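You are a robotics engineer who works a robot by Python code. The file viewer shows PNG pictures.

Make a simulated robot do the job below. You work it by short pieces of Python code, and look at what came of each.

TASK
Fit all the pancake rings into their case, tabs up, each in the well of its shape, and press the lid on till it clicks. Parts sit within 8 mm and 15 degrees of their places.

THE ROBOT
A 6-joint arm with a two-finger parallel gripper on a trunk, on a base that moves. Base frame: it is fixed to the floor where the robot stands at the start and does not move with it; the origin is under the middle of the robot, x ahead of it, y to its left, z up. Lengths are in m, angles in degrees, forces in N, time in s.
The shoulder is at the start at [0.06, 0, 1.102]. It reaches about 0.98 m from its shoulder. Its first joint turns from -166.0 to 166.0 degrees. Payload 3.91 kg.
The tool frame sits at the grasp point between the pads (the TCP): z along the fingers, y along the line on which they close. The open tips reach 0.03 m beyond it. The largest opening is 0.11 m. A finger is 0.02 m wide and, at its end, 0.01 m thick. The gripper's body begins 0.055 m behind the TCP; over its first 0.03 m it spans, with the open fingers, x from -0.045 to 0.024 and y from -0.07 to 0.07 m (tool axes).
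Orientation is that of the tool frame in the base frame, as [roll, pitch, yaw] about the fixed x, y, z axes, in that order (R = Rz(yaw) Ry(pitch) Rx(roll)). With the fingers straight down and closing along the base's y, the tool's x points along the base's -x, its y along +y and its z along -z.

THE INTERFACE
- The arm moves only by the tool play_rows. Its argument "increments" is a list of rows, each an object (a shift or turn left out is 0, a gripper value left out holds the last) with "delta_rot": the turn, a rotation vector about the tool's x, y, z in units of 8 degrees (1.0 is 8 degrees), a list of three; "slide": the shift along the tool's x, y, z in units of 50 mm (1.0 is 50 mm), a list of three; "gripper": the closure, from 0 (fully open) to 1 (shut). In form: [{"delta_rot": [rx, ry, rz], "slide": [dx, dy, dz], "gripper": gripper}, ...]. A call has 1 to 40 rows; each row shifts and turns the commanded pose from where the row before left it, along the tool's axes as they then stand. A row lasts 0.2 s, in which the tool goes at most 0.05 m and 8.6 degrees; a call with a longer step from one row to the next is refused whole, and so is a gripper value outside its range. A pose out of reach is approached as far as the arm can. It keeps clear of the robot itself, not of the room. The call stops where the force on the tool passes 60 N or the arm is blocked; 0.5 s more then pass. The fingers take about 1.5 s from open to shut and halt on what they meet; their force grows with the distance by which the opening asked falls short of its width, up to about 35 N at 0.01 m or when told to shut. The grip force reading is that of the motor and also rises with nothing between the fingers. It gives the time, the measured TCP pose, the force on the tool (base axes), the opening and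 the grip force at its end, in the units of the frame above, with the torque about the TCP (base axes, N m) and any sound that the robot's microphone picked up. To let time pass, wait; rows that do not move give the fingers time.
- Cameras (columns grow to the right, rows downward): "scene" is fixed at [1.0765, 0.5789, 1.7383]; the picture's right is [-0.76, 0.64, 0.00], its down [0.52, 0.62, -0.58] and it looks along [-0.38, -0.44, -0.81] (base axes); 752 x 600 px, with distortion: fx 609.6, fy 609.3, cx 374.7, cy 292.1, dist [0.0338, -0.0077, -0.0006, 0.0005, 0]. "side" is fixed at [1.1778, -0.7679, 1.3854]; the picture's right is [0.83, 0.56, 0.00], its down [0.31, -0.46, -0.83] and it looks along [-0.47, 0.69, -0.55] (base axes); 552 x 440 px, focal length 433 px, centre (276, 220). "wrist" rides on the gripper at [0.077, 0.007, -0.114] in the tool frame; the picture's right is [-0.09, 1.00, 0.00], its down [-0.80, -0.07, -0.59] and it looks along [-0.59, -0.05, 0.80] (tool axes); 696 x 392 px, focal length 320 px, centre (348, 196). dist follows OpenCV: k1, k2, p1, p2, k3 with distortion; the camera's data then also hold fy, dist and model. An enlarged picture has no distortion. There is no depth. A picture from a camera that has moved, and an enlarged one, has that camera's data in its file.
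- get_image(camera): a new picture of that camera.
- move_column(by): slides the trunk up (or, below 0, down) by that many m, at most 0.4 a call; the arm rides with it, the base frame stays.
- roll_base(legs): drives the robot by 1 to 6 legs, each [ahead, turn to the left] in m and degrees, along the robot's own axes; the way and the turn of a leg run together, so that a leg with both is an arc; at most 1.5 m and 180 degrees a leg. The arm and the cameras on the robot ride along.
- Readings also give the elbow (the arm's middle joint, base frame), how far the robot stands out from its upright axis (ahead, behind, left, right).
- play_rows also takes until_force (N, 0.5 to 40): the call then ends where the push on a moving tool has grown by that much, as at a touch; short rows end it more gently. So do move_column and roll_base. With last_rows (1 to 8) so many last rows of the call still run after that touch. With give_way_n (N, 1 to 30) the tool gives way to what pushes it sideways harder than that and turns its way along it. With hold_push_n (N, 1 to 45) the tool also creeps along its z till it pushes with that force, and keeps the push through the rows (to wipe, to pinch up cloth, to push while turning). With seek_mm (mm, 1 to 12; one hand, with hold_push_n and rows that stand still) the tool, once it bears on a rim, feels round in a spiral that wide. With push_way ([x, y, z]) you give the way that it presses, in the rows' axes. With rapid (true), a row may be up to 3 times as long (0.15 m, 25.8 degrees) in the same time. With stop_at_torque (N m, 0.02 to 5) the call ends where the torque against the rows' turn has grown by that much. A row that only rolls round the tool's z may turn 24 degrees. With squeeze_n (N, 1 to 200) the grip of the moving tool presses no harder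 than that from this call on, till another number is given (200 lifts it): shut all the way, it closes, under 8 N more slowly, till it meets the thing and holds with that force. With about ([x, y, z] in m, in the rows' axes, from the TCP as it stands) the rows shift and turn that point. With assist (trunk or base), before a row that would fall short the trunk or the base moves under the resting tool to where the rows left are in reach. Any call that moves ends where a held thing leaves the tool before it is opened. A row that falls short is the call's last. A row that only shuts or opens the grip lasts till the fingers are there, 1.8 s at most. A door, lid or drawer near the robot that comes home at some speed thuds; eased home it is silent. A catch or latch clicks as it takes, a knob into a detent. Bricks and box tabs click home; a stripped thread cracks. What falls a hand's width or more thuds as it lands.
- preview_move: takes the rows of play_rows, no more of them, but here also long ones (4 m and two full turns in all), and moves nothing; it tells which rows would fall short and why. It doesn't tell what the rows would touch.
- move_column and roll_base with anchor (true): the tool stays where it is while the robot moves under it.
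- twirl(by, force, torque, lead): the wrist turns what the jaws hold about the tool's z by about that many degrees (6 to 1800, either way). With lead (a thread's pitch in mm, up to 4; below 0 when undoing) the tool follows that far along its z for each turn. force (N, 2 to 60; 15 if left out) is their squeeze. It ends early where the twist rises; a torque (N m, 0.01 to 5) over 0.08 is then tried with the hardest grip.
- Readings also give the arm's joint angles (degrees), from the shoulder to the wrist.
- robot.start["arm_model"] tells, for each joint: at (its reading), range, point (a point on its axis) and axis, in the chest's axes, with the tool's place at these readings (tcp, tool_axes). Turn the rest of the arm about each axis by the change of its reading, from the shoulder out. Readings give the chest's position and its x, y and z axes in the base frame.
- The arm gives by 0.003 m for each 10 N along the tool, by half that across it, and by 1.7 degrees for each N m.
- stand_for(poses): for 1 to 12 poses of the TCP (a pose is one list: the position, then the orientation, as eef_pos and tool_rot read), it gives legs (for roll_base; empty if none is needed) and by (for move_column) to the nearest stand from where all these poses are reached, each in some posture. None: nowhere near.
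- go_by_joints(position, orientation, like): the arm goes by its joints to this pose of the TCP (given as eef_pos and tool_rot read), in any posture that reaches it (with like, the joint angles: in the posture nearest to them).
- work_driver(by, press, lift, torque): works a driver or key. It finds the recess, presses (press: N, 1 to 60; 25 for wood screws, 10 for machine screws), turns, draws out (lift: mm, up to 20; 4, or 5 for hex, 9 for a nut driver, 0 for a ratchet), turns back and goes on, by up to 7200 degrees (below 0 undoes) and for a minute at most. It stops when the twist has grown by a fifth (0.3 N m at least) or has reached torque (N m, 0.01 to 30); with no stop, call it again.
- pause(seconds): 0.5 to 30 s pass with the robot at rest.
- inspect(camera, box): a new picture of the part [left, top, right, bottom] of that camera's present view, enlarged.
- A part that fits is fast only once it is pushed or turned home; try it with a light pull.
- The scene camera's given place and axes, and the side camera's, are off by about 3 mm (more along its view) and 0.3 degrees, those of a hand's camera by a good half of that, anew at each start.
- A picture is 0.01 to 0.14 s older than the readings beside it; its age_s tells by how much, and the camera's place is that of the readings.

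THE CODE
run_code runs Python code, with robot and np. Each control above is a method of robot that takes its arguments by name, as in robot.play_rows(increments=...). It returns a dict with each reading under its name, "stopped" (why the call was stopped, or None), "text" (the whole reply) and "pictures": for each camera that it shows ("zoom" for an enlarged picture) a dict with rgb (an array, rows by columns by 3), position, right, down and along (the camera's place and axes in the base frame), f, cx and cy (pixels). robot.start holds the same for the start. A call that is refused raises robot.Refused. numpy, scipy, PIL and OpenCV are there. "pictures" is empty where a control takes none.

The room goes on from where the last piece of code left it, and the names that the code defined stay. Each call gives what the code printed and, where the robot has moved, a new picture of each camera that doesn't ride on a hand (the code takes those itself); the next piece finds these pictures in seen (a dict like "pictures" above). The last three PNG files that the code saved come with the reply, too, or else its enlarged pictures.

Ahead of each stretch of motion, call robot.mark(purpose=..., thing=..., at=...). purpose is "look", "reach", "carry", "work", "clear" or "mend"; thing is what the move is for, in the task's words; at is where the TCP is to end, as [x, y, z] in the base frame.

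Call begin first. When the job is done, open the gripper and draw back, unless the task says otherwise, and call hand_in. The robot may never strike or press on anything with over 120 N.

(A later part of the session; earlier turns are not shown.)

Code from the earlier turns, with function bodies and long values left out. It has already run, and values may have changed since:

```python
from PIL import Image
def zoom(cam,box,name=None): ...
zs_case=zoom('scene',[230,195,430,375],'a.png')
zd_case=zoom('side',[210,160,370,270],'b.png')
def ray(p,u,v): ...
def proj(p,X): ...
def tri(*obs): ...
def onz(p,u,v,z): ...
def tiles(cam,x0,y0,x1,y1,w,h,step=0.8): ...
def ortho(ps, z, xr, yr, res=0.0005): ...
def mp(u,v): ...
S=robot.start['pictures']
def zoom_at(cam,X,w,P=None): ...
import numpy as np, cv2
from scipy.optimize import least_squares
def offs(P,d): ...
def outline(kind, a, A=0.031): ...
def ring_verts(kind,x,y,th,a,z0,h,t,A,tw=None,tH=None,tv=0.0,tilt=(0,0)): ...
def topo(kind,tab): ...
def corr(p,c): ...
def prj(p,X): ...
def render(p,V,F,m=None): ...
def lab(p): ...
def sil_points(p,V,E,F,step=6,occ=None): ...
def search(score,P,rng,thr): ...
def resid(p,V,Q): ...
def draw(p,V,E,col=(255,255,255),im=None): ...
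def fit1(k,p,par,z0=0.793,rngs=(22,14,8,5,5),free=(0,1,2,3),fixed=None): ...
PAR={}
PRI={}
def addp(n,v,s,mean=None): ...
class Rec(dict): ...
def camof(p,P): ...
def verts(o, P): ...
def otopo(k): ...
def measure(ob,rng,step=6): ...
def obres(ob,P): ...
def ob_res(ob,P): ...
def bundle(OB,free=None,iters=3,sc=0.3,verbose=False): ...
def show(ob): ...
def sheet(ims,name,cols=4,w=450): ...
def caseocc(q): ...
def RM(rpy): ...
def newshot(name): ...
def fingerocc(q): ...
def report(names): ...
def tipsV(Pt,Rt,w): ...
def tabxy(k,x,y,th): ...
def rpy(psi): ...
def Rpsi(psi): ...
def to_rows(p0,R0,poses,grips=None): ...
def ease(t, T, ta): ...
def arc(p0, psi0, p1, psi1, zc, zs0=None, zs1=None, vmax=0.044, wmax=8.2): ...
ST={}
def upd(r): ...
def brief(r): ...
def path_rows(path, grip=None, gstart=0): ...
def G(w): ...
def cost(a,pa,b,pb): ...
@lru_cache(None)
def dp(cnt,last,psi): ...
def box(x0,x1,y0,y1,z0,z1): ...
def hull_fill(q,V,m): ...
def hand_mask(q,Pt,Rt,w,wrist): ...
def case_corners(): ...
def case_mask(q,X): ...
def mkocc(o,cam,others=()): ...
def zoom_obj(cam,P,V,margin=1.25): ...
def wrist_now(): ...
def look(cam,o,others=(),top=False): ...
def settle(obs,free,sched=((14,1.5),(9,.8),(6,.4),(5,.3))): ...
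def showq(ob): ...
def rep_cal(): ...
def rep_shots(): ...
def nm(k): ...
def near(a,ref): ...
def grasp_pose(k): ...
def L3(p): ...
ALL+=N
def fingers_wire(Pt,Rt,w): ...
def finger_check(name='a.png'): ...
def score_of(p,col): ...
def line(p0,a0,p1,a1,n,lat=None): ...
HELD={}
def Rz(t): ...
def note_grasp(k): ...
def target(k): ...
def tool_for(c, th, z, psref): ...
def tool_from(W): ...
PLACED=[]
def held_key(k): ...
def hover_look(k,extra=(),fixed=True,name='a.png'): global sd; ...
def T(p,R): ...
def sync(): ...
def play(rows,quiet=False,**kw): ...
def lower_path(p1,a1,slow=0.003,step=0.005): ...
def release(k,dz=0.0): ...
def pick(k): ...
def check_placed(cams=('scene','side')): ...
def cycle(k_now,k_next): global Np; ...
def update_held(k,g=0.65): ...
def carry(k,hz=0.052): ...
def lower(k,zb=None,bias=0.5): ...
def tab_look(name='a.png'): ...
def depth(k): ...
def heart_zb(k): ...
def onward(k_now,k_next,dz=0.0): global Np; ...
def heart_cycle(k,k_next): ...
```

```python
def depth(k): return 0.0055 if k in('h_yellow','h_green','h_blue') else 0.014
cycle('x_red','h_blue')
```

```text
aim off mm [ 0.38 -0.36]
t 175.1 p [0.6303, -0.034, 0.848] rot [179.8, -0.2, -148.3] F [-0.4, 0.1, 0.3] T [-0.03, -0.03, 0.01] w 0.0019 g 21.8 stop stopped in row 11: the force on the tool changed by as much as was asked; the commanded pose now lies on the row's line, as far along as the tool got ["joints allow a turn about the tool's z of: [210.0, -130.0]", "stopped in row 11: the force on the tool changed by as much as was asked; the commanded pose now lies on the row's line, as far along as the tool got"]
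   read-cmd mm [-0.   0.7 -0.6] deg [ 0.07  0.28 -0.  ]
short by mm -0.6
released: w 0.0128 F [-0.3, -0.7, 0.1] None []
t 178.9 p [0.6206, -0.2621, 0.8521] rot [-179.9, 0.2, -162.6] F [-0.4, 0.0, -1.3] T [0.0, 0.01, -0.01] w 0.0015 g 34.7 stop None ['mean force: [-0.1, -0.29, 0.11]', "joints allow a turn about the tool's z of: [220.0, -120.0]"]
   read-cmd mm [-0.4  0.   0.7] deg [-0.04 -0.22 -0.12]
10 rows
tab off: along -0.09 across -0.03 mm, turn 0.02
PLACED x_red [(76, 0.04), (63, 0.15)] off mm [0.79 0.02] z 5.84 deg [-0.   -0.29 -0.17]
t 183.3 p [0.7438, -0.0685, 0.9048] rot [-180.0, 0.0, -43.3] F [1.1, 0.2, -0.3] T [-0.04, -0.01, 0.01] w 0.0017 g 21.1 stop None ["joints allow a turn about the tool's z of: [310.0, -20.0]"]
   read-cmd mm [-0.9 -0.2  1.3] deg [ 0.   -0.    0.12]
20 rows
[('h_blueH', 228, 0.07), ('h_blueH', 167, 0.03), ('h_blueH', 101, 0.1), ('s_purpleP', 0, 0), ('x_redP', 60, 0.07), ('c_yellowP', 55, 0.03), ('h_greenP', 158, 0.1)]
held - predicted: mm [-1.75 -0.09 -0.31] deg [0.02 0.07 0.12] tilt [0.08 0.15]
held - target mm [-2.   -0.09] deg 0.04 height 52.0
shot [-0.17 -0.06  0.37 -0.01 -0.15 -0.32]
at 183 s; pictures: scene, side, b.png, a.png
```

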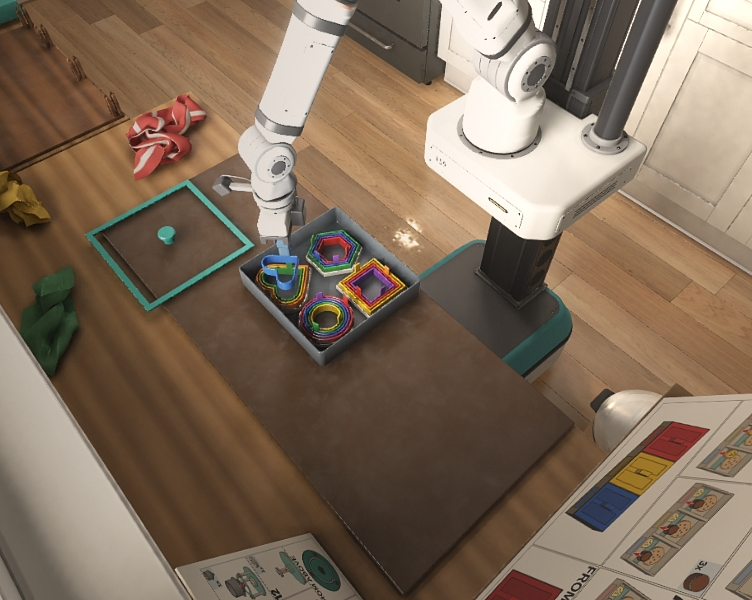

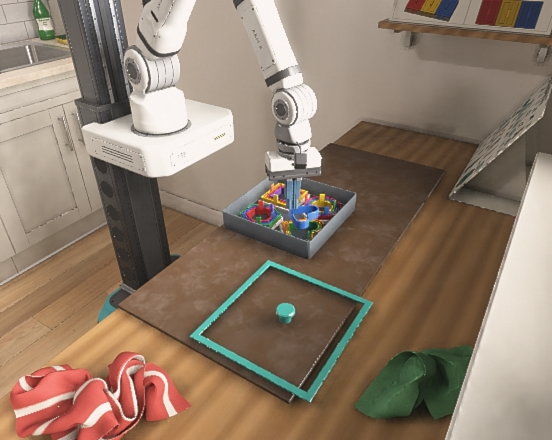

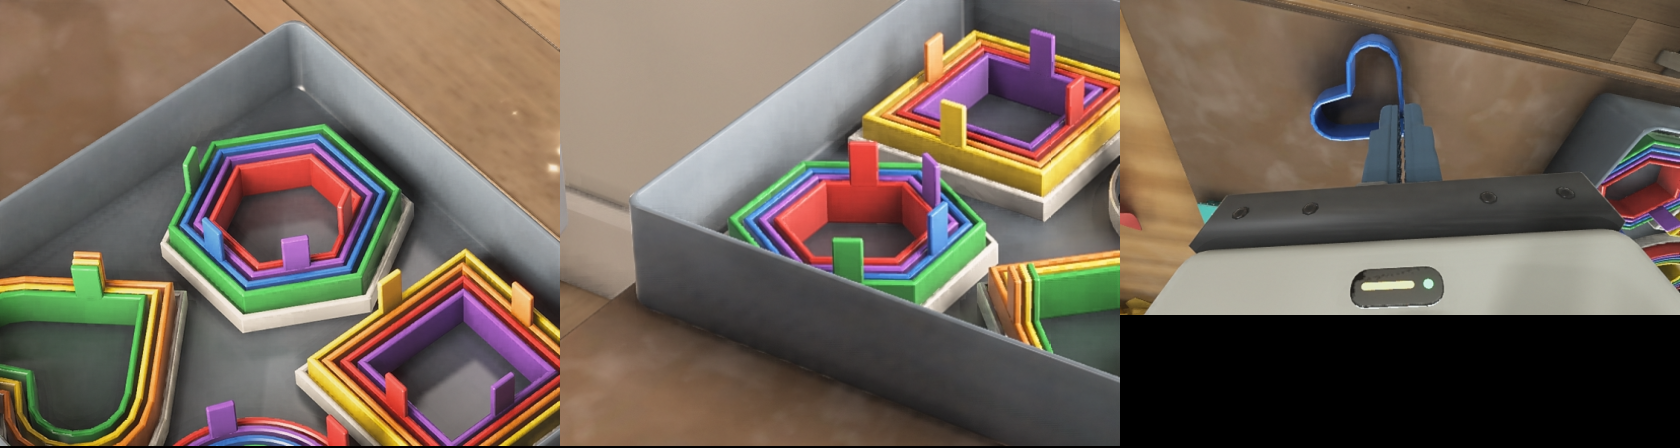

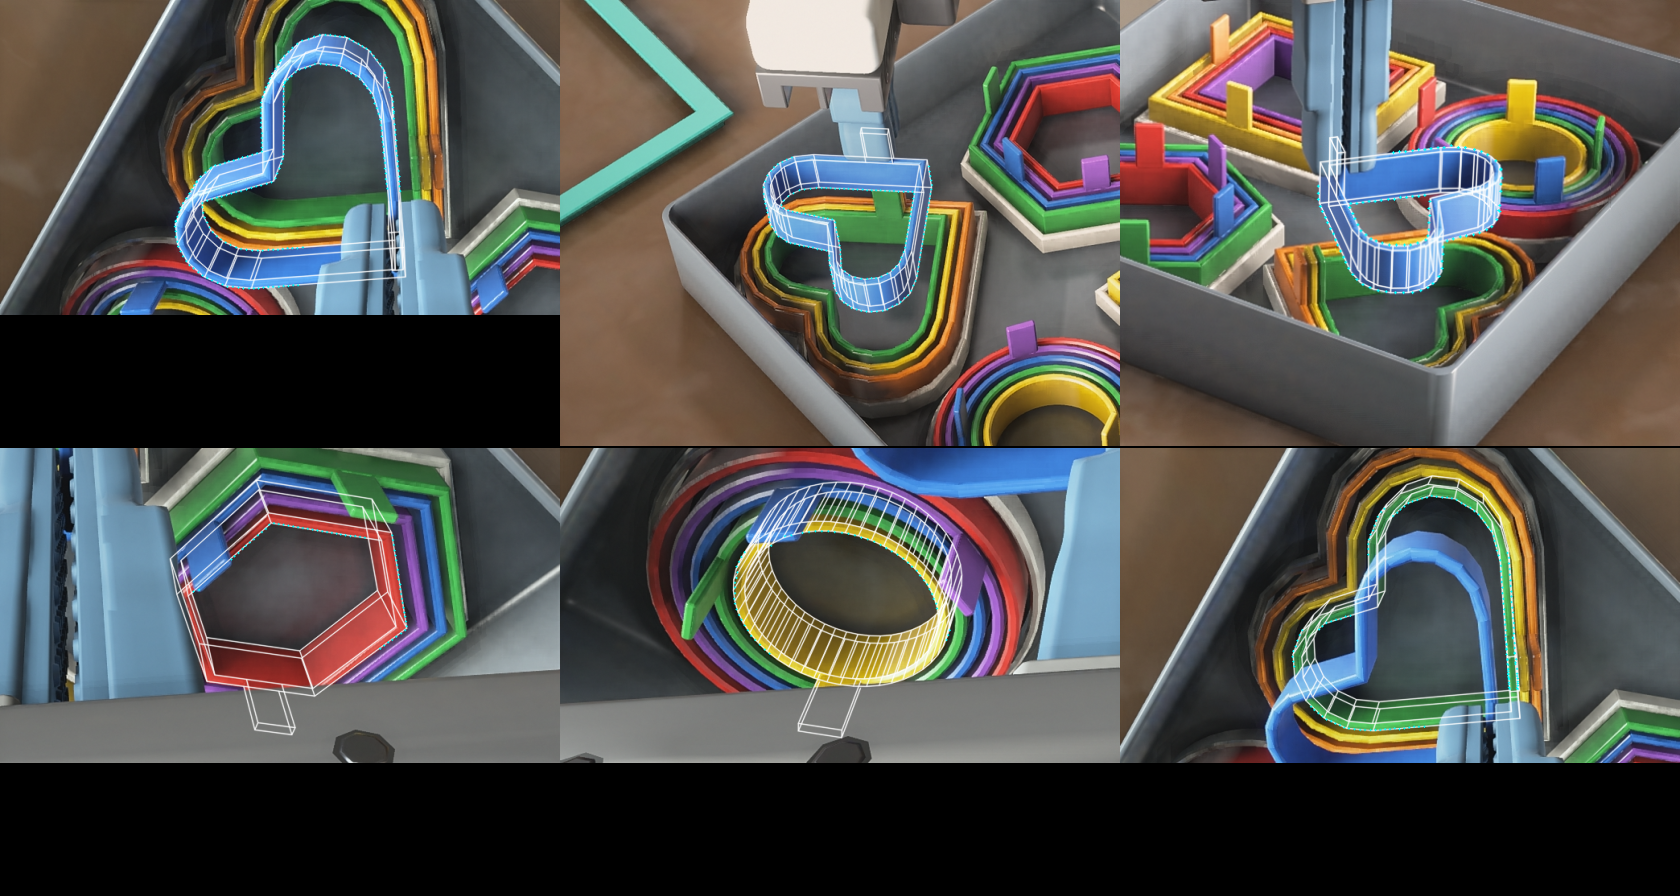

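```python
k='h_blue';ok=lower(k,heart_zb(k),bias=0.8)
if ok: release(k,-0.0008 if ST['r']['stopped'] else 0.0)
tab_look('c.png')
X=np.array([0.876,-0.296,0.81])
a=zoom_at('scene',X,60);b=zoom_at('side',X,50)
Wn=wrist_now()
sheet([a['rgb'],b['rgb'],Wn['rgb']],'a.png',3,620)
```

```text
grip depth mm 5.01
aim off mm [-1.49 -2.13]
t 185.8 p [0.7452, -0.0703, 0.8662] rot [-180.0, 0.0, -43.4] F [0.0, 0.0, 0.1] T [0.02, 0.01, 0.01] w 0.0017 g 21.6 stop None ["joints allow a turn about the tool's z of: [310.0, -20.0]"]
   read-cmd mm [0.8 0.3 0.3] deg [ 0.   -0.   -0.18]
short by mm 0.08
released: w 0.0127 F [-0.8, -0.4, 1.1] None []
at 187 s; pictures: scene, side, c.png, a.png
```

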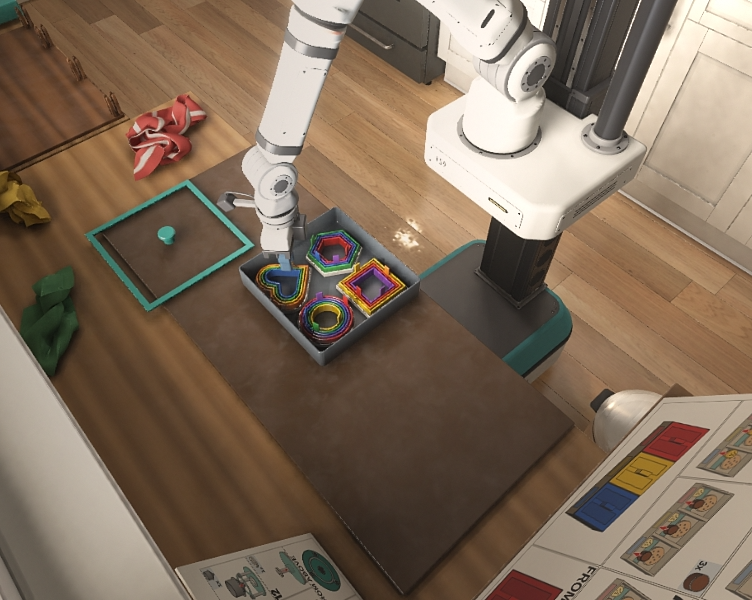

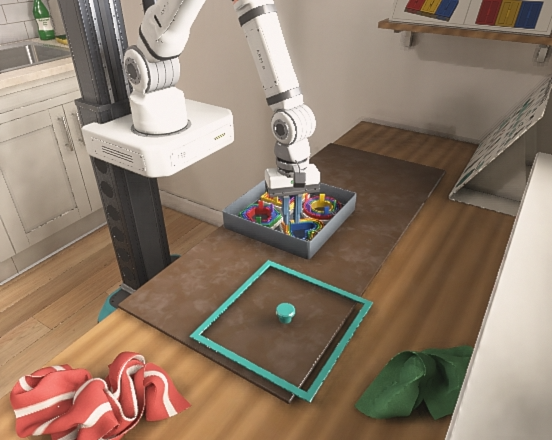

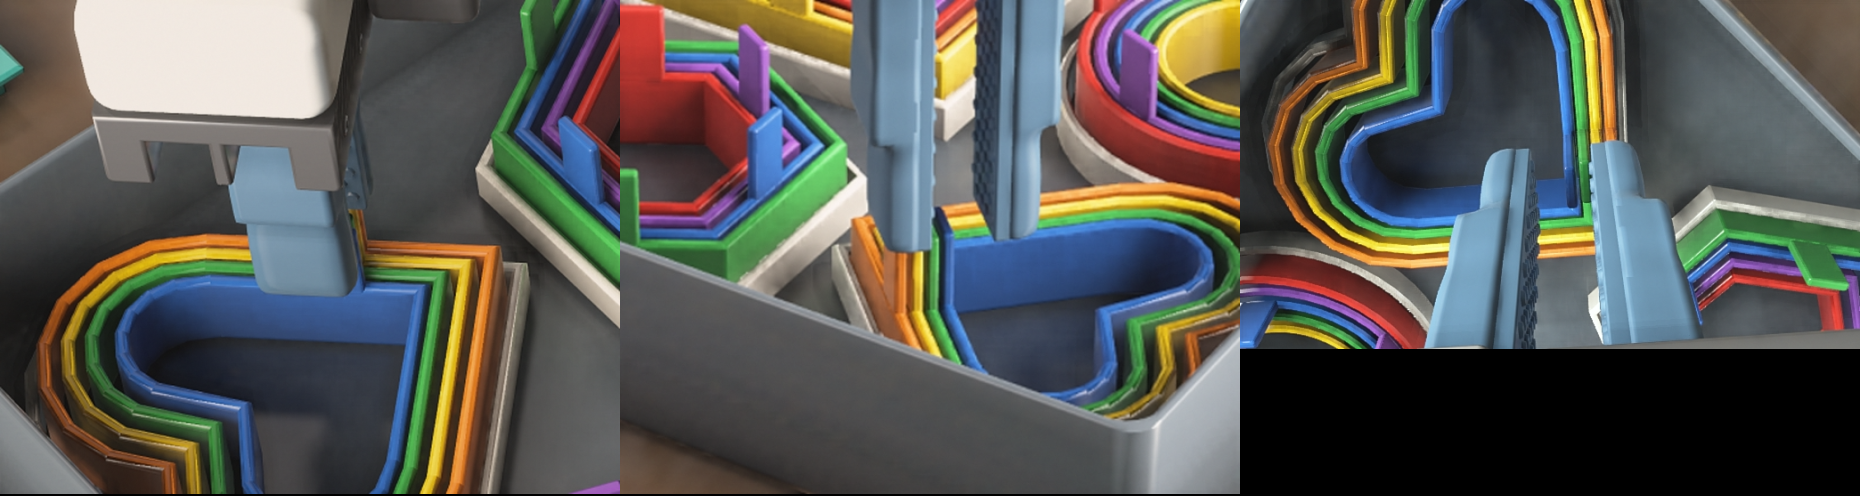

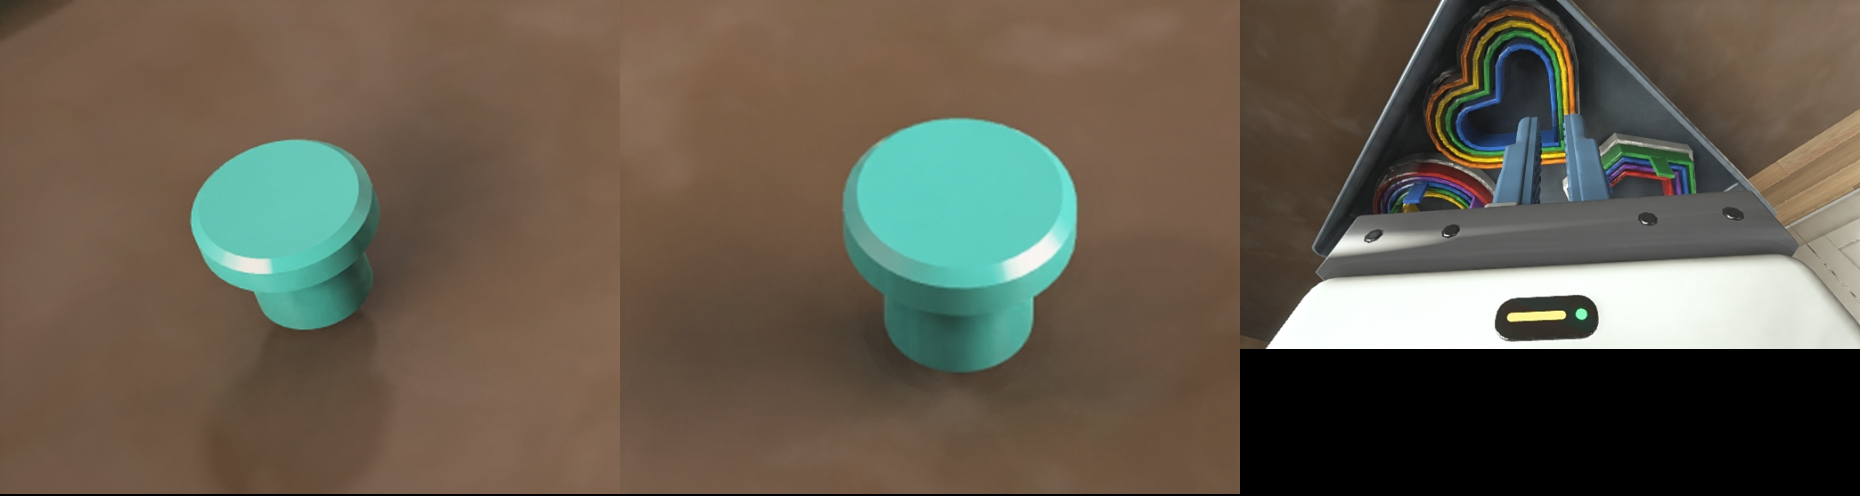

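```python
Np=check_placed(('scene','side','wrist'))
def rect_verts(x,y,th,ax,ay,z,h,t,tilt=(0,0)):
    O=np.array([[ax,-ay],[ax,ay],[-ax,ay],[-ax,-ay]]);I=offs(O,-t)
    V=np.vstack([np.c_[O,np.full(4,-h)],np.c_[O,np.zeros(4)],np.c_[I,np.zeros(4)],np.c_[I,np.full(4,-h)]])
    V[:,2]+=tilt[0]*V[:,0]+tilt[1]*V[:,1]
    return V@Rz(th).T+[x,y,z]
_verts0=verts if '_verts0' not in globals() else _verts0
def verts(o,P):
    k,key=o
    if k=='s_teal': return rect_verts(P[key+'x'],P[key+'y'],P[key+'t'],P['Lax'],P['Lay'],P['z0']+P[key+'z'],P['Lh'],P['Lw'],(P[key+'p'],P[key+'q']))
    return _verts0(o,P)
for s,v,sg in zip('xyztpq',[0.8755,-0.297,0.0095,np.radians(1.5),0,0],[.01,.01,.005,.1,.01,.01]): addp('L0'+s,v,sg)
addp('Lax',.119,.005);addp('Lay',.124,.005);addp('Lh',.003,.003);addp('Lw',.012,.005)
def lid_obs(key,cams=('scene','side')):
    o=('s_teal',key);V=verts(o,PAR);N=[]
    for cam in cams:
        for i in range(4,8):
            P=wrist_now() if cam=='wrist' else S[cam]
            u,v=proj(P,V[i])[0];H,W=P['rgb'].shape[:2]
            if not(-30<u<W+30 and -30<v<H+30) or (V[i]-P['position'])@P['along']<0.05: continue
            p=zoom_at(cam,V[i]*0.8+V.mean(0)*0.2,{'scene':125,'side':110,'wrist':300}[cam],P);p['cam']=cam
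            if cam=='wrist': p['shot']=ST['shot']
            Pt,Rt,w=ST['p'].copy(),ST['R'].copy(),ST['w']
            N.append(dict(p=p,o=o,occ=(lambda q,Pt=Pt,Rt=Rt,w=w,cam=cam:cv2.dilate(hand_mask(q,Pt,Rt,w,cam=='wrist'),np.ones((11,11),np.uint8)))))
    return N
NL=lid_obs('L0');sdl=settle(NL,lambda n:n[0]=='L',((24,3),(14,1.5),(9,.8),(6,.4),(5,.3)))
print([(len(ob['Q']),round(ob.get('med',0),2)) for ob in NL])
print({n:(round(PAR[n]*1e3,2),round(sdl[n]*1e3,2)) for n in sdl},np.degrees(PAR['L0t']),np.degrees(PAR['Wst']),np.degrees(PAR['Wxt']))
sheet([ob['p']['rgb'] for ob in NL],'a.png',4,470)
print('case centre from wells',(PAR['Wcx']+PAR['Wxx'])/2,(PAR['Wcy']+PAR['Wxy'])/2)
```

```text
PLACED h_blue [(57, 0.62), (21, 0.14), (64, 0.13)] off mm [-1.98 -2.39] z 6.74 deg [0.85 0.92 1.76]
Traceback (most recent call last):
  File "code45", line 27, in <module>
    NL=lid_obs('L0');sdl=settle(NL,lambda n:n[0]=='L',((24,3),(14,1.5),(9,.8),(6,.4),(5,.3)))
                         ~~~~~~^^^^^^^^^^^^^^^^^^^^^^^^^^^^^^^^^^^^^^^^^^^^^^^^^^^^^^^^^^^^^^
IndexError: index 16 is out of bounds for axis 0 with size 16
at 187 s; pictures: 406_zoom.png, 407_zoom.png, 408_zoom.png
```

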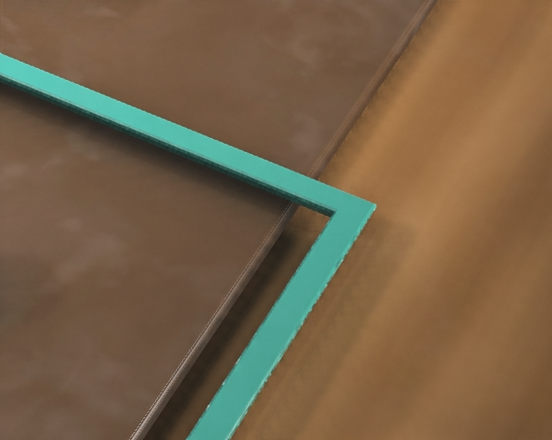

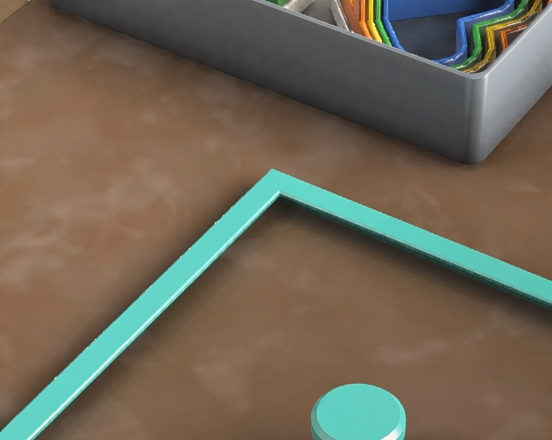

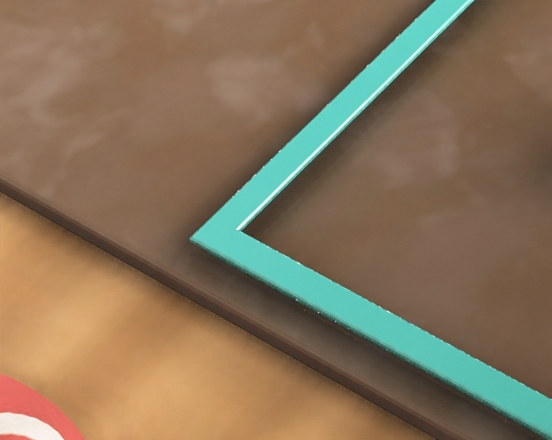

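```python
ALL[:]=[ob for ob in ALL if ob['o'][1]!='h_blueP']
def otopo(k):
    if k=='s_teal': return topo('s',False)
    return topo(k[1],False) if k[0]=='W' else topo(k[0],True)
sdl=settle(NL,lambda n:n[0]=='L',((24,3),(14,1.5),(9,.8),(6,.4),(5,.3)))
print([(len(ob['Q']),round(ob.get('med',0),2)) for ob in NL])
print({n:(round(PAR[n]*1e3,2),round(sdl[n]*1e3,2)) for n in sdl},np.degrees(PAR['L0t']),np.degrees(PAR['Wst']),np.degrees(PAR['Wxt']))
sheet([showq(ob) for ob in NL],'a.png',4,470)
print('case centre from wells',(PAR['Wcx']+PAR['Wxx'])/2,(PAR['Wcy']+PAR['Wxy'])/2)
CCn=[]
for n,a_,b_ in [('c1',(398,41),(43,205)),('c2',(73,243),(344,313)),('c3',(349,525),(505,145)),('c4',(677,278),(232,69))]:
    X,e=tri((camof(zs_case,PAR),*a_),(camof(zd_case,PAR),*b_));CCn.append(X);print(n,X)
print(np.mean(CCn,0))
a['cam']='scene';b['cam']='side';qa=camof(a,PAR);qb=camof(b,PAR)
sa=752/620;sb=552/620
print('knob top',tri((qa,278*sa,199*sa),(qb,(960-620)*sb,193*sb)))
d=np.linalg.norm(np.array([0.876,-0.296,0.82])-qb['position']);print('head dia',234*sb*d/qb['f'],'stem',149*sb*d/qb['f'])
for nmx,v in(('head top front',268),('head front upper',288),('head front lower',315),('stem foot',372)):
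    o_,dd=ray(qb,340*sb,v*sb);print(nmx,dd)
```

```text
[(604, 0.08), (604, 0.08), (368, 0.05), (364, 0.05), (418, 0.15), (434, 0.12), (448, 0.12), (458, 0.1)]
{'L0p': (np.float64(-0.54), np.float64(0.52)), 'L0q': (np.float64(0.35), np.float64(0.27)), 'L0t': (np.float64(27.37), np.float64(0.32)), 'L0x': (np.float64(877.36), np.float64(0.04)), 'L0y': (np.float64(-300.47), np.float64(0.03)), 'L0z': (np.float64(8.72), np.float64(0.04)), 'Lax': (np.float64(120.04), np.float64(0.04)), 'Lay': (np.float64(125.2), np.float64(0.03)), 'Lh': (np.float64(0.0), np.float64(0.06)), 'Lw': (np.float64(12.14), np.float64(0.04))} 1.5681831397707757 1.5729113878524157 1.584570564394713
case centre from wells 0.699621993393444 0.0002448925562880261
c1 [ 0.5847 -0.1247  0.8366]
c2 [ 0.8208 -0.1188  0.8378]
c3 [0.8129 0.1262 0.8378]
c4 [0.578  0.1174 0.8369]
[0.6991 0.     0.8373]
knob top (array([ 0.8773, -0.3004,  0.8222]), [np.float64(0.00017145369646751098), np.float64(0.00017145369646737838)])
head dia 0.03494634811502033 stem 0.0222521618339232
head top front [-0.3741  0.5863 -0.7186]
head front upper [-0.3727  0.5841 -0.721 ]
head front lower [-0.3708  0.5813 -0.7243]
stem foot [-0.3667  0.5751 -0.7312]
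at 187 s; pictures: a.png
```

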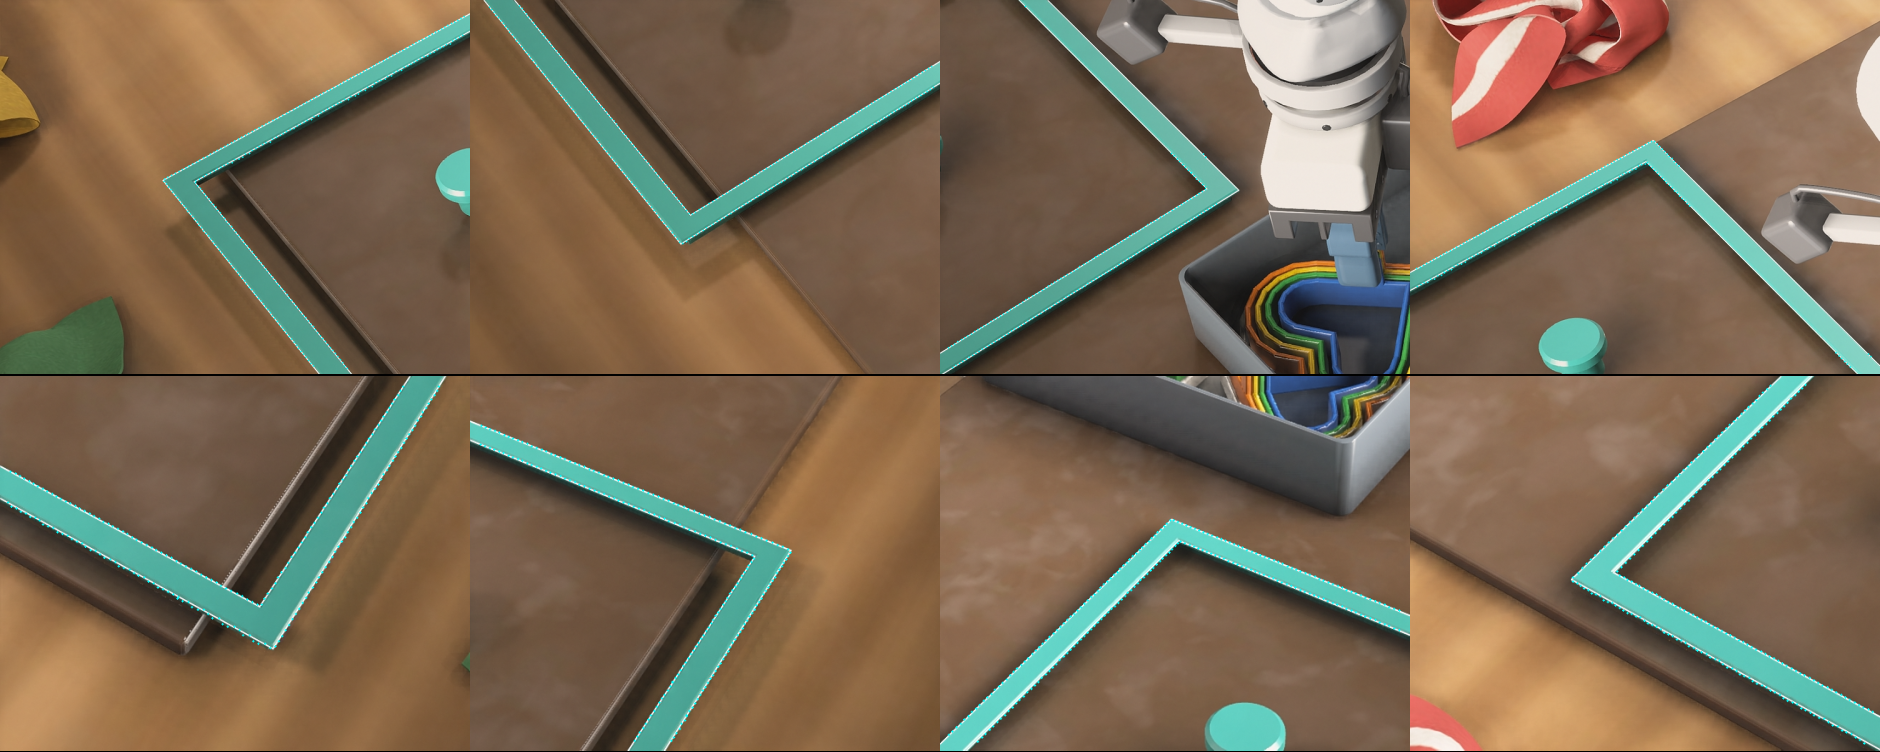

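```python
# case rim: far outer top edges against the board, near inner top edges against the inside
def rim_fit():
    obs=[]
    V0=rect_verts(0.6994,0.0002,PAR['Wst'],0.120,0.125,PAR['z0']+0.048,0.048,0.003)
    for cam,w in(('scene',125),('side',92)):
        for i in range(4):
            p=zoom_at(cam,(V0[4+i]+V0[4+(i+1)%4])/2,w);p['cam']=cam;obs.append((p,i))
    par=np.array([0.6994,0.0002,PAR['Wst'],0.120,0.125,0.048]);Vf=lambda q:rect_verts(q[0],q[1],q[2],q[3],q[4],PAR['z0']+q[5],q[5],0.003)
    E,F=topo('s',False);F=np.vstack([F,[[0,1,2,3]]])
    for rng in(10,7,5):
        Qs=[]
        for p,i in obs:
            q=camof(p,PAR);Pn=sil_points(q,Vf(par),E,F,occ=cv2.dilate(hand_mask(q,ST['p'],ST['R'],ST['w'],False),np.ones((15,15),np.uint8)))
            Pn=Pn[(np.abs(Pn[:,0]-Pn[:,1])!=4)&(Pn[:,2]>0.06)&(Pn[:,2]<0.94)]
            L=lab(p);Qs.append((q,search(-L[...,2]-L[...,1],Pn,rng,1.0)))
        f=lambda d:np.concatenate([resid(q,Vf(par+d*1e-3),Q) for q,Q in Qs if len(Q)])
        r=least_squares(f,np.zeros(6),loss='cauchy',f_scale=0.3);par=par+r.x*1e-3
    return par,np.median(np.abs(r.fun))
KP,e=rim_fit();print(KP,np.degrees(KP[2]),e)
knob=np.array([PAR['L0x'],PAR['L0y'],PAR['z0']+0.0435]);psL=270+np.degrees(PAR['L0t'])
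robot.mark(purpose='reach',thing='lid',at=L3(knob))
path=arc(ST['p'],ST['psi'],knob,psL,PAR['z0']+0.105,zs0=PAR['z0']+0.088,zs1=PAR['z0']+0.08)
r=play(path_rows(path,G(0.054),gstart=1))
Np=check_placed(('scene','side'))
X=ST['p']-[0,0,0.025]
sheet([zoom_at('scene',X,70)['rgb'],zoom_at('side',X,60)['rgb'],wrist_now()['rgb']],'a.png',3,620)
p=zoom('scene',[235,200,425,370],'b.png')
```

```text
[0.6992 0.0003 0.0283 0.1194 0.124  0.0486] 1.6229100222543675 0.0696738185455422
t 189.3 p [0.8764, -0.2985, 0.8325] rot [-179.9, -0.3, -88.5] F [-0.6, -0.2, 0.5] T [0.02, -0.02, -0.02] w 0.0537 g 0.0 stop None ["joints allow a turn about the tool's z of: [290.0, -50.0]"]
   read-cmd mm [-1.   2.  -0.3] deg [-0.3  -0.11 -0.07]
PLACED h_blue [(90, 0.04), (0, 0)] off mm [-3.7  -3.06] z 5.52 deg [ 0.01  0.02 -0.1 ]
at 189 s; pictures: scene, side, a.png, b.png
```

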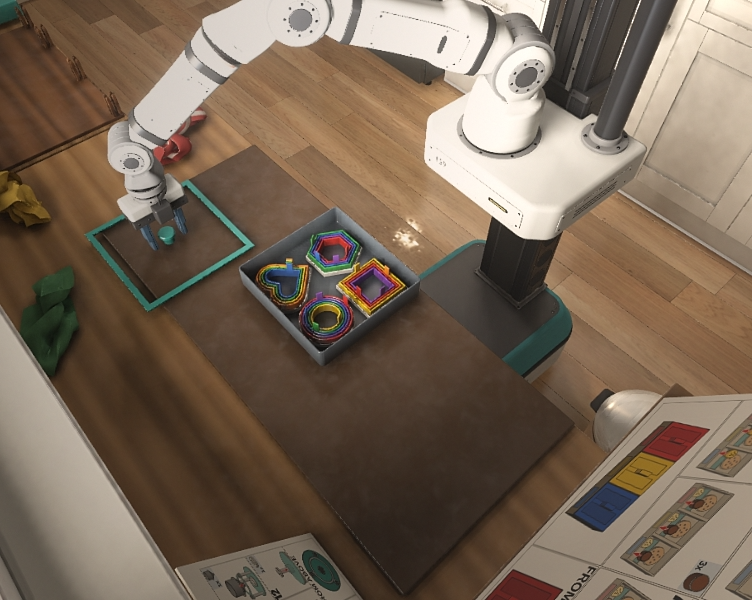

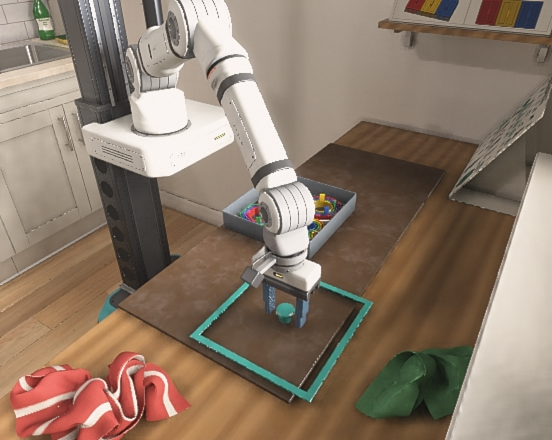

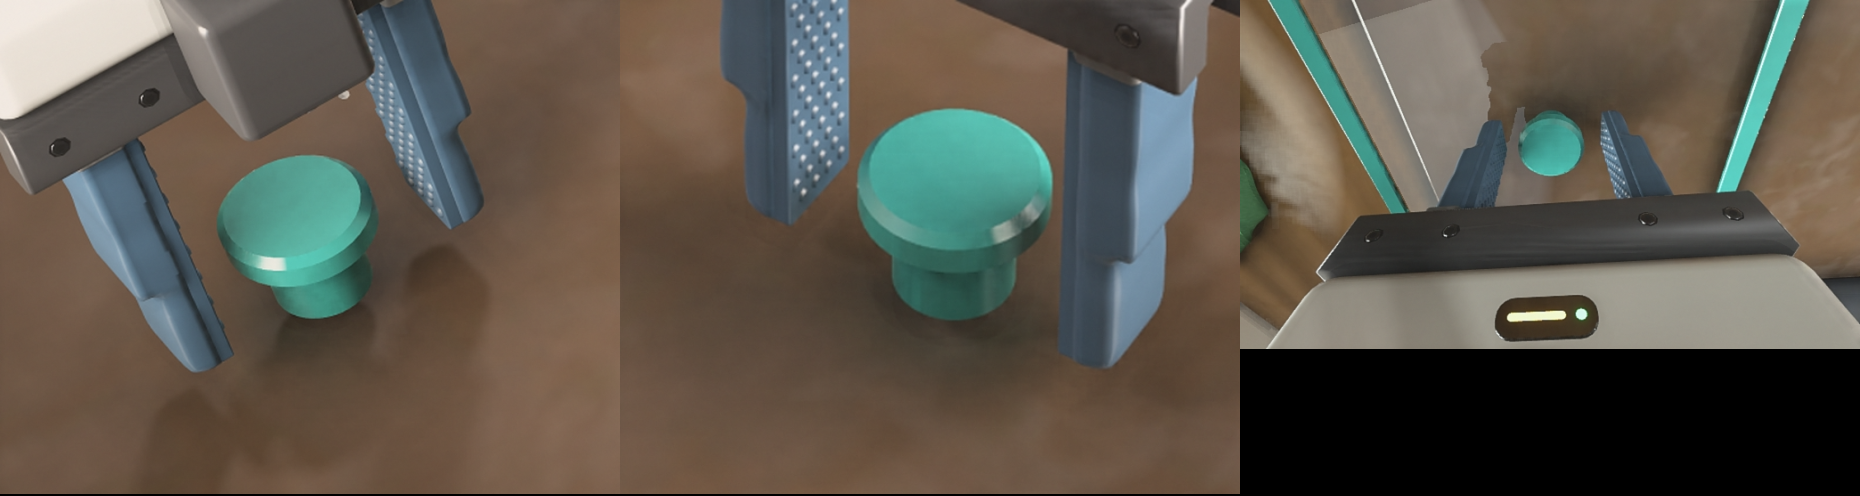

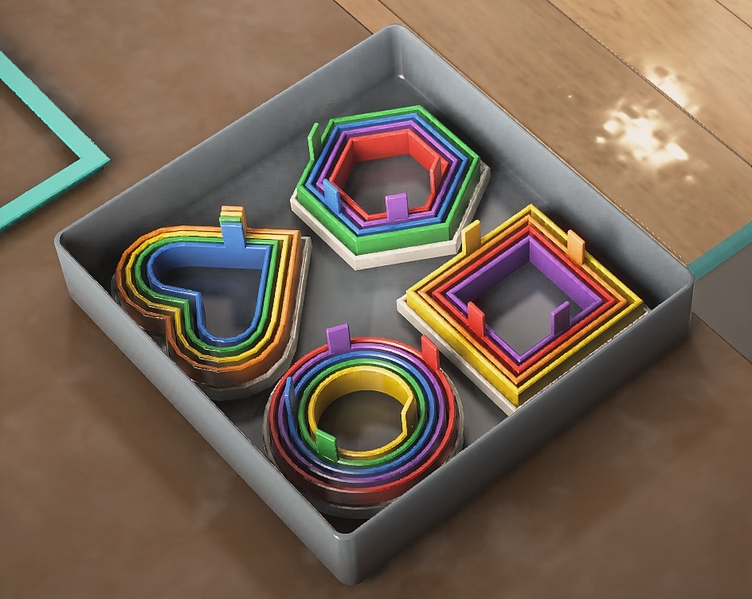

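```python
def audit():
    worst=0
    for k in PLACED:
        key='Z'+k
        for s,sg in zip('xyztpq',[.003,.003,.003,.03,.03,.03]): addp(key+s,PAR[k+'P'+s],sg)
        N=look('scene',(k,key),top=True);settle(N,lambda n:n.startswith(key),((6,.4),(5,.3)))
        c,th=target(k);off=1e3*np.hypot(PAR[key+'x']-c[0],PAR[key+'y']-c[1]);worst=max(worst,off)
        print('%-9s off %.1f mm  z %.1f  turn %.1f tilt %.1f  fit %.2f'%(k,off,1e3*PAR[key+'z'],near(np.degrees(PAR[key+'t']-th),0),np.degrees(np.hypot(PAR[key+'p'],PAR[key+'q'])),N[0].get('med',9)))
    return worst
worst=audit();print(len(PLACED),worst)
if worst<6.5:
    r=play([{'gripper':1.0}],squeeze_n=35)
    if 0.028<r['width']<0.038:
        g0=ST['p'].copy();HELD.update(p=ST['R'].T@(np.array([PAR['L0x'],PAR['L0y'],PAR['z0']+PAR['L0z']])-ST['p']),R=ST['R'].T@Rz(PAR['L0t']))
        CK=np.array([0.6993,0.0003]);THK=np.radians(1.59)
        hov,ps=tool_for(CK,THK,PAR['z0']+PAR['L0z']+0.058,ST['psi'])
        robot.mark(purpose='carry',thing='lid',at=L3(hov-[0,0,0.012]))
        path=arc(ST['p'],ST['psi'],hov,ps,g0[2]+0.075,zs0=g0[2]+0.05,zs1=g0[2]+0.07,vmax=0.032)
        r=play(path_rows(path)+[{},{}])
        Image.fromarray(wrist_now()['rgb']).save('a.png')
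```

```text
s_yellow  off 0.4 mm  z 5.6  turn 0.1 tilt 0.1  fit 0.04
c_red     off 0.3 mm  z 4.6  turn 0.5 tilt 0.3  fit 0.05
s_orange  off 1.4 mm  z 5.6  turn 0.1 tilt 0.1  fit 0.04
s_red     off 1.0 mm  z 5.9  turn 0.0 tilt 0.2  fit 0.04
s_purple  off 1.3 mm  z 6.0  turn 0.0 tilt 0.4  fit 0.05
c_purple  off 1.2 mm  z 4.6  turn 0.2 tilt 0.3  fit 0.06
h_orange  off 1.4 mm  z 5.1  turn 0.1 tilt 0.2  fit 0.06
x_green   off 1.0 mm  z 5.5  turn 0.1 tilt 0.0  fit 0.04
c_blue    off 1.4 mm  z 4.3  turn -0.2 tilt 0.3  fit 0.07
h_yellow  off 2.5 mm  z 5.0  turn 0.2 tilt 0.1  fit 0.05
c_green   off 0.8 mm  z 5.3  turn -0.2 tilt 0.2  fit 0.06
h_green   off 3.9 mm  z 4.9  turn 0.2 tilt 0.3  fit 0.05
x_blue    off 1.3 mm  z 5.7  turn -0.1 tilt 0.1  fit 0.04
c_yellow  off 0.8 mm  z 6.0  turn -0.4 tilt 0.1  fit 0.05
x_purple  off 1.0 mm  z 6.4  turn 0.2 tilt 0.2  fit 0.06
x_red     off 0.7 mm  z 5.6  turn 0.1 tilt 0.4  fit 0.03
h_blue    off 5.5 mm  z 4.5  turn 0.0 tilt 0.1  fit 0.03
17 5.516801936521167
t 190.2 p [0.8768, -0.2985, 0.8325] rot [180.0, -0.3, -88.5] F [-0.8, 0.3, -0.2] T [-0.03, -0.01, -0.04] w 0.033 g 35.1 stop None ['mean force: [-0.07, -0.13, 0.41]', "joints allow a turn about the tool's z of: [290.0, -50.0]"]
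   read-cmd mm [-0.3  1.5 -0.2] deg [-0.26  0.01 -0.06]
t 193.9 p [0.6982, 0.0014, 0.8901] rot [180.0, -0.3, -88.5] F [0.6, 0.8, -2.4] T [0.06, 0.02, 0.01] w 0.033 g 35.2 stop None ['mean force: [0.46, -0.12, -2.57]', "joints allow a turn about the tool's z of: [260.0, -80.0]"]
   read-cmd mm [-0.8  0.3 -0.6] deg [-0.3  -0.01 -0.07]
at 194 s; pictures: scene, side, a.png
```

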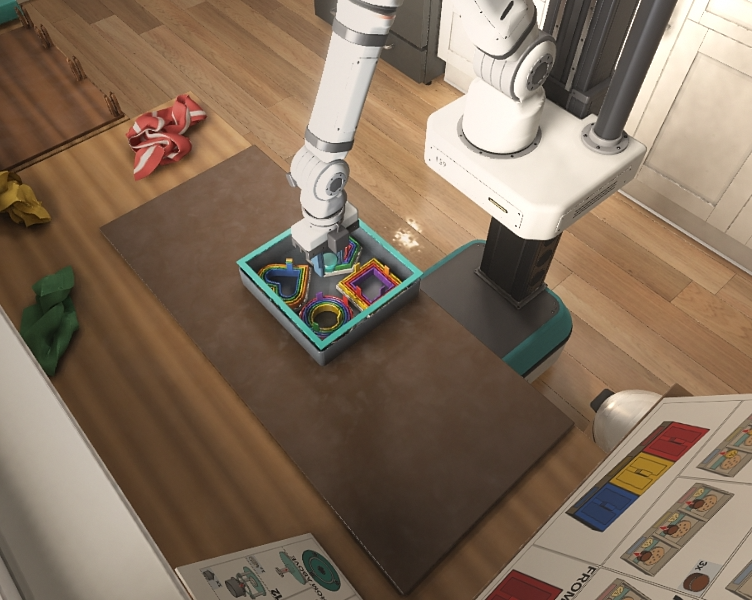

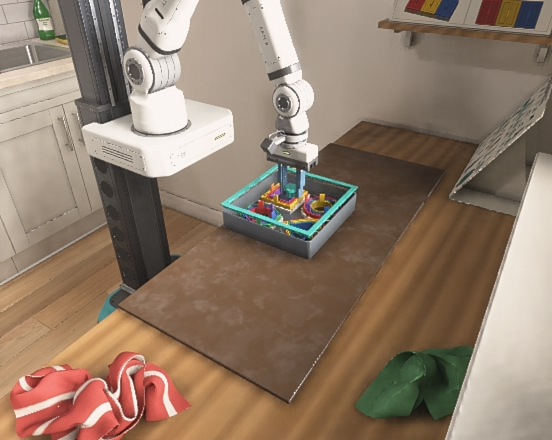

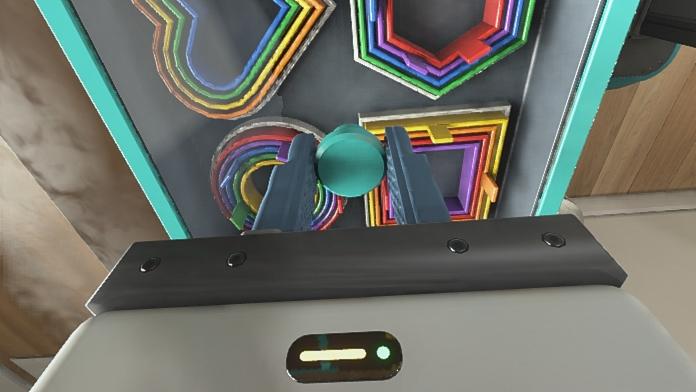

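```python
def lid_fit(key,X=None,th=None):
    if X is None: X=ST['p']+ST['R']@HELD['p'];Rr=ST['R']@HELD['R'];th=np.arctan2(Rr[1,0],Rr[0,0])
    for s,v,sg in zip('xyztpq',[X[0],X[1],X[2]-PAR['z0'],th,0,0],[.01,.01,.01,.1,.05,.05]): addp(key+s,v,sg)
    N=lid_obs(key);settle(N,lambda n:n.startswith(key),((24,3),(14,1.5),(9,.8),(6,.4),(5,.3)))
    print([(len(ob['Q']),round(ob.get('med',0),2)) for ob in N])
    print('lid - case mm',np.round(1e3*(np.array([PAR[key+'x'],PAR[key+'y']])-CK),2),'top',round(1e3*PAR[key+'z'],2),'turn/tilt deg',np.round(np.degrees([PAR[key+'t']-THK,PAR[key+'p'],PAR[key+'q']]),2),'pred',np.round(1e3*(X-np.r_[CK,PAR['z0']]),2))
    return N
N=lid_fit('L1');sheet([ob['p']['rgb'] for ob in N],'a.png',4,470)
```

```text
[(442, 0.13), (620, 0.08), (556, 0.1), (120, 0.21), (403, 0.21), (356, 0.11), (316, 0.09), (385, 0.14)]
lid - case mm [-0.98 -0.02] top 66.22 turn/tilt deg [ 0.03 -0.07  0.  ] pred [-0.2   0.04 66.58]
at 194 s; pictures: a.png
```

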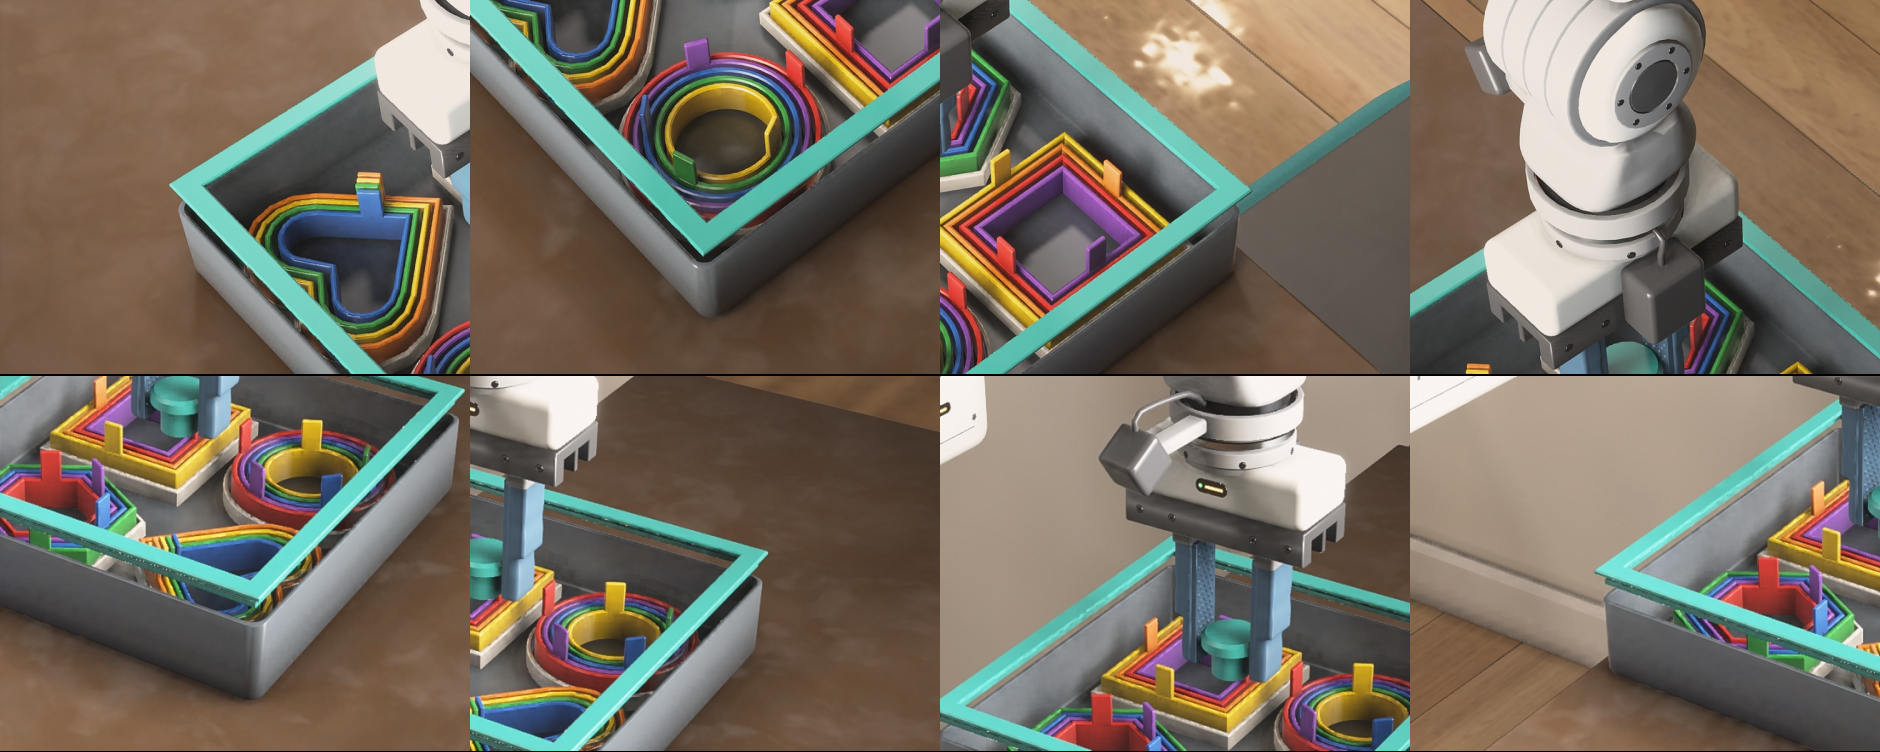

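```python
def straight(ds,lat=(0,0)):
    p0=ST['p'].copy();R=ST['R'].copy()
    return to_rows(p0,R,[(p0+np.r_[lat,-d],R) for d in ds])
ztop0=ST['p'][2]-PAR['L1z']   # TCP z minus lid-top height over the board
r=play(straight([0.003,0.0065,0.009,0.0105,0.012,0.0135,0.015,0.016,0.017],lat=(0.0008,0.0)),until_force=6);print(r['text'])
print('lid top by TCP',1e3*(ST['p'][2]-ztop0))
N=lid_fit('L2');sheet([ob['p']['rgb'] for ob in N],'a.png',4,470)
```

```text
t 195.8 p [0.7, 0.0004, 0.8795] rot [180.0, -0.3, -88.5] F [-0.2, 0.0, -2.0] T [-0.01, 0.0, -0.03] w 0.033 g 35.1 stop stopped in row 7: the force on the tool changed by as much as was asked; the commanded pose now lies on the row's line, as far along as the tool got ["joints allow a turn about the tool's z of: [260.0, -80.0]", "stopped in row 7: the force on the tool changed by as much as was asked; the commanded pose now lies on the row's line, as far along as the tool got"]
   read-cmd mm [ 0.4 -0.8  6. ] deg [-0.25 -0.01 -0.06]
t: 195.8
eef_pos: [0.7, 0.0004, 0.8795]
tool_rot: [180.0, -0.3, -88.5]
ft_force: [-0.2, 0.0, -2.0]
ft_torque: [-0.01, 0.0, -0.03]
width: 0.033
grip_force: 35.1
joint angles: [-0.1, 33.8, 0.0, 123.8, -0.4, 22.3, -91.0]
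elbow: [0.5228, 0.0012, 1.4102]
joints allow a turn about the tool's z of: [260.0, -80.0]
trunk travel left (down, up): [-0.527, 0.083]
robot x, y, heading: [0.2054, 0.0005, -0.2]
stands out: [0.547, 0.26, 0.263, 0.263]
chest position: [0.2115, 0.0, 1.1025]
chest axes: [[1.0, 0.0, -0.0003], [0.0, 1.0, 0.0], [0.0003, 0.0, 1.0]]
stopped in row 7: the force on the tool changed by as much as was asked; the commanded pose now lies on the row's line, as far along as the tool got
lid top by TCP 55.17532154764682
[(444, 0.1), (618, 0.04), (546, 0.1), (124, 0.19), (416, 0.28), (362, 0.16), (296, 0.09), (377, 0.14)]
lid - case mm [ 0.33 -0.74] top 56.28 turn/tilt deg [ 0.02 -0.04  0.  ] pred [ 0.6   0.04 55.54]
at 196 s; pictures: scene, side, a.png
```

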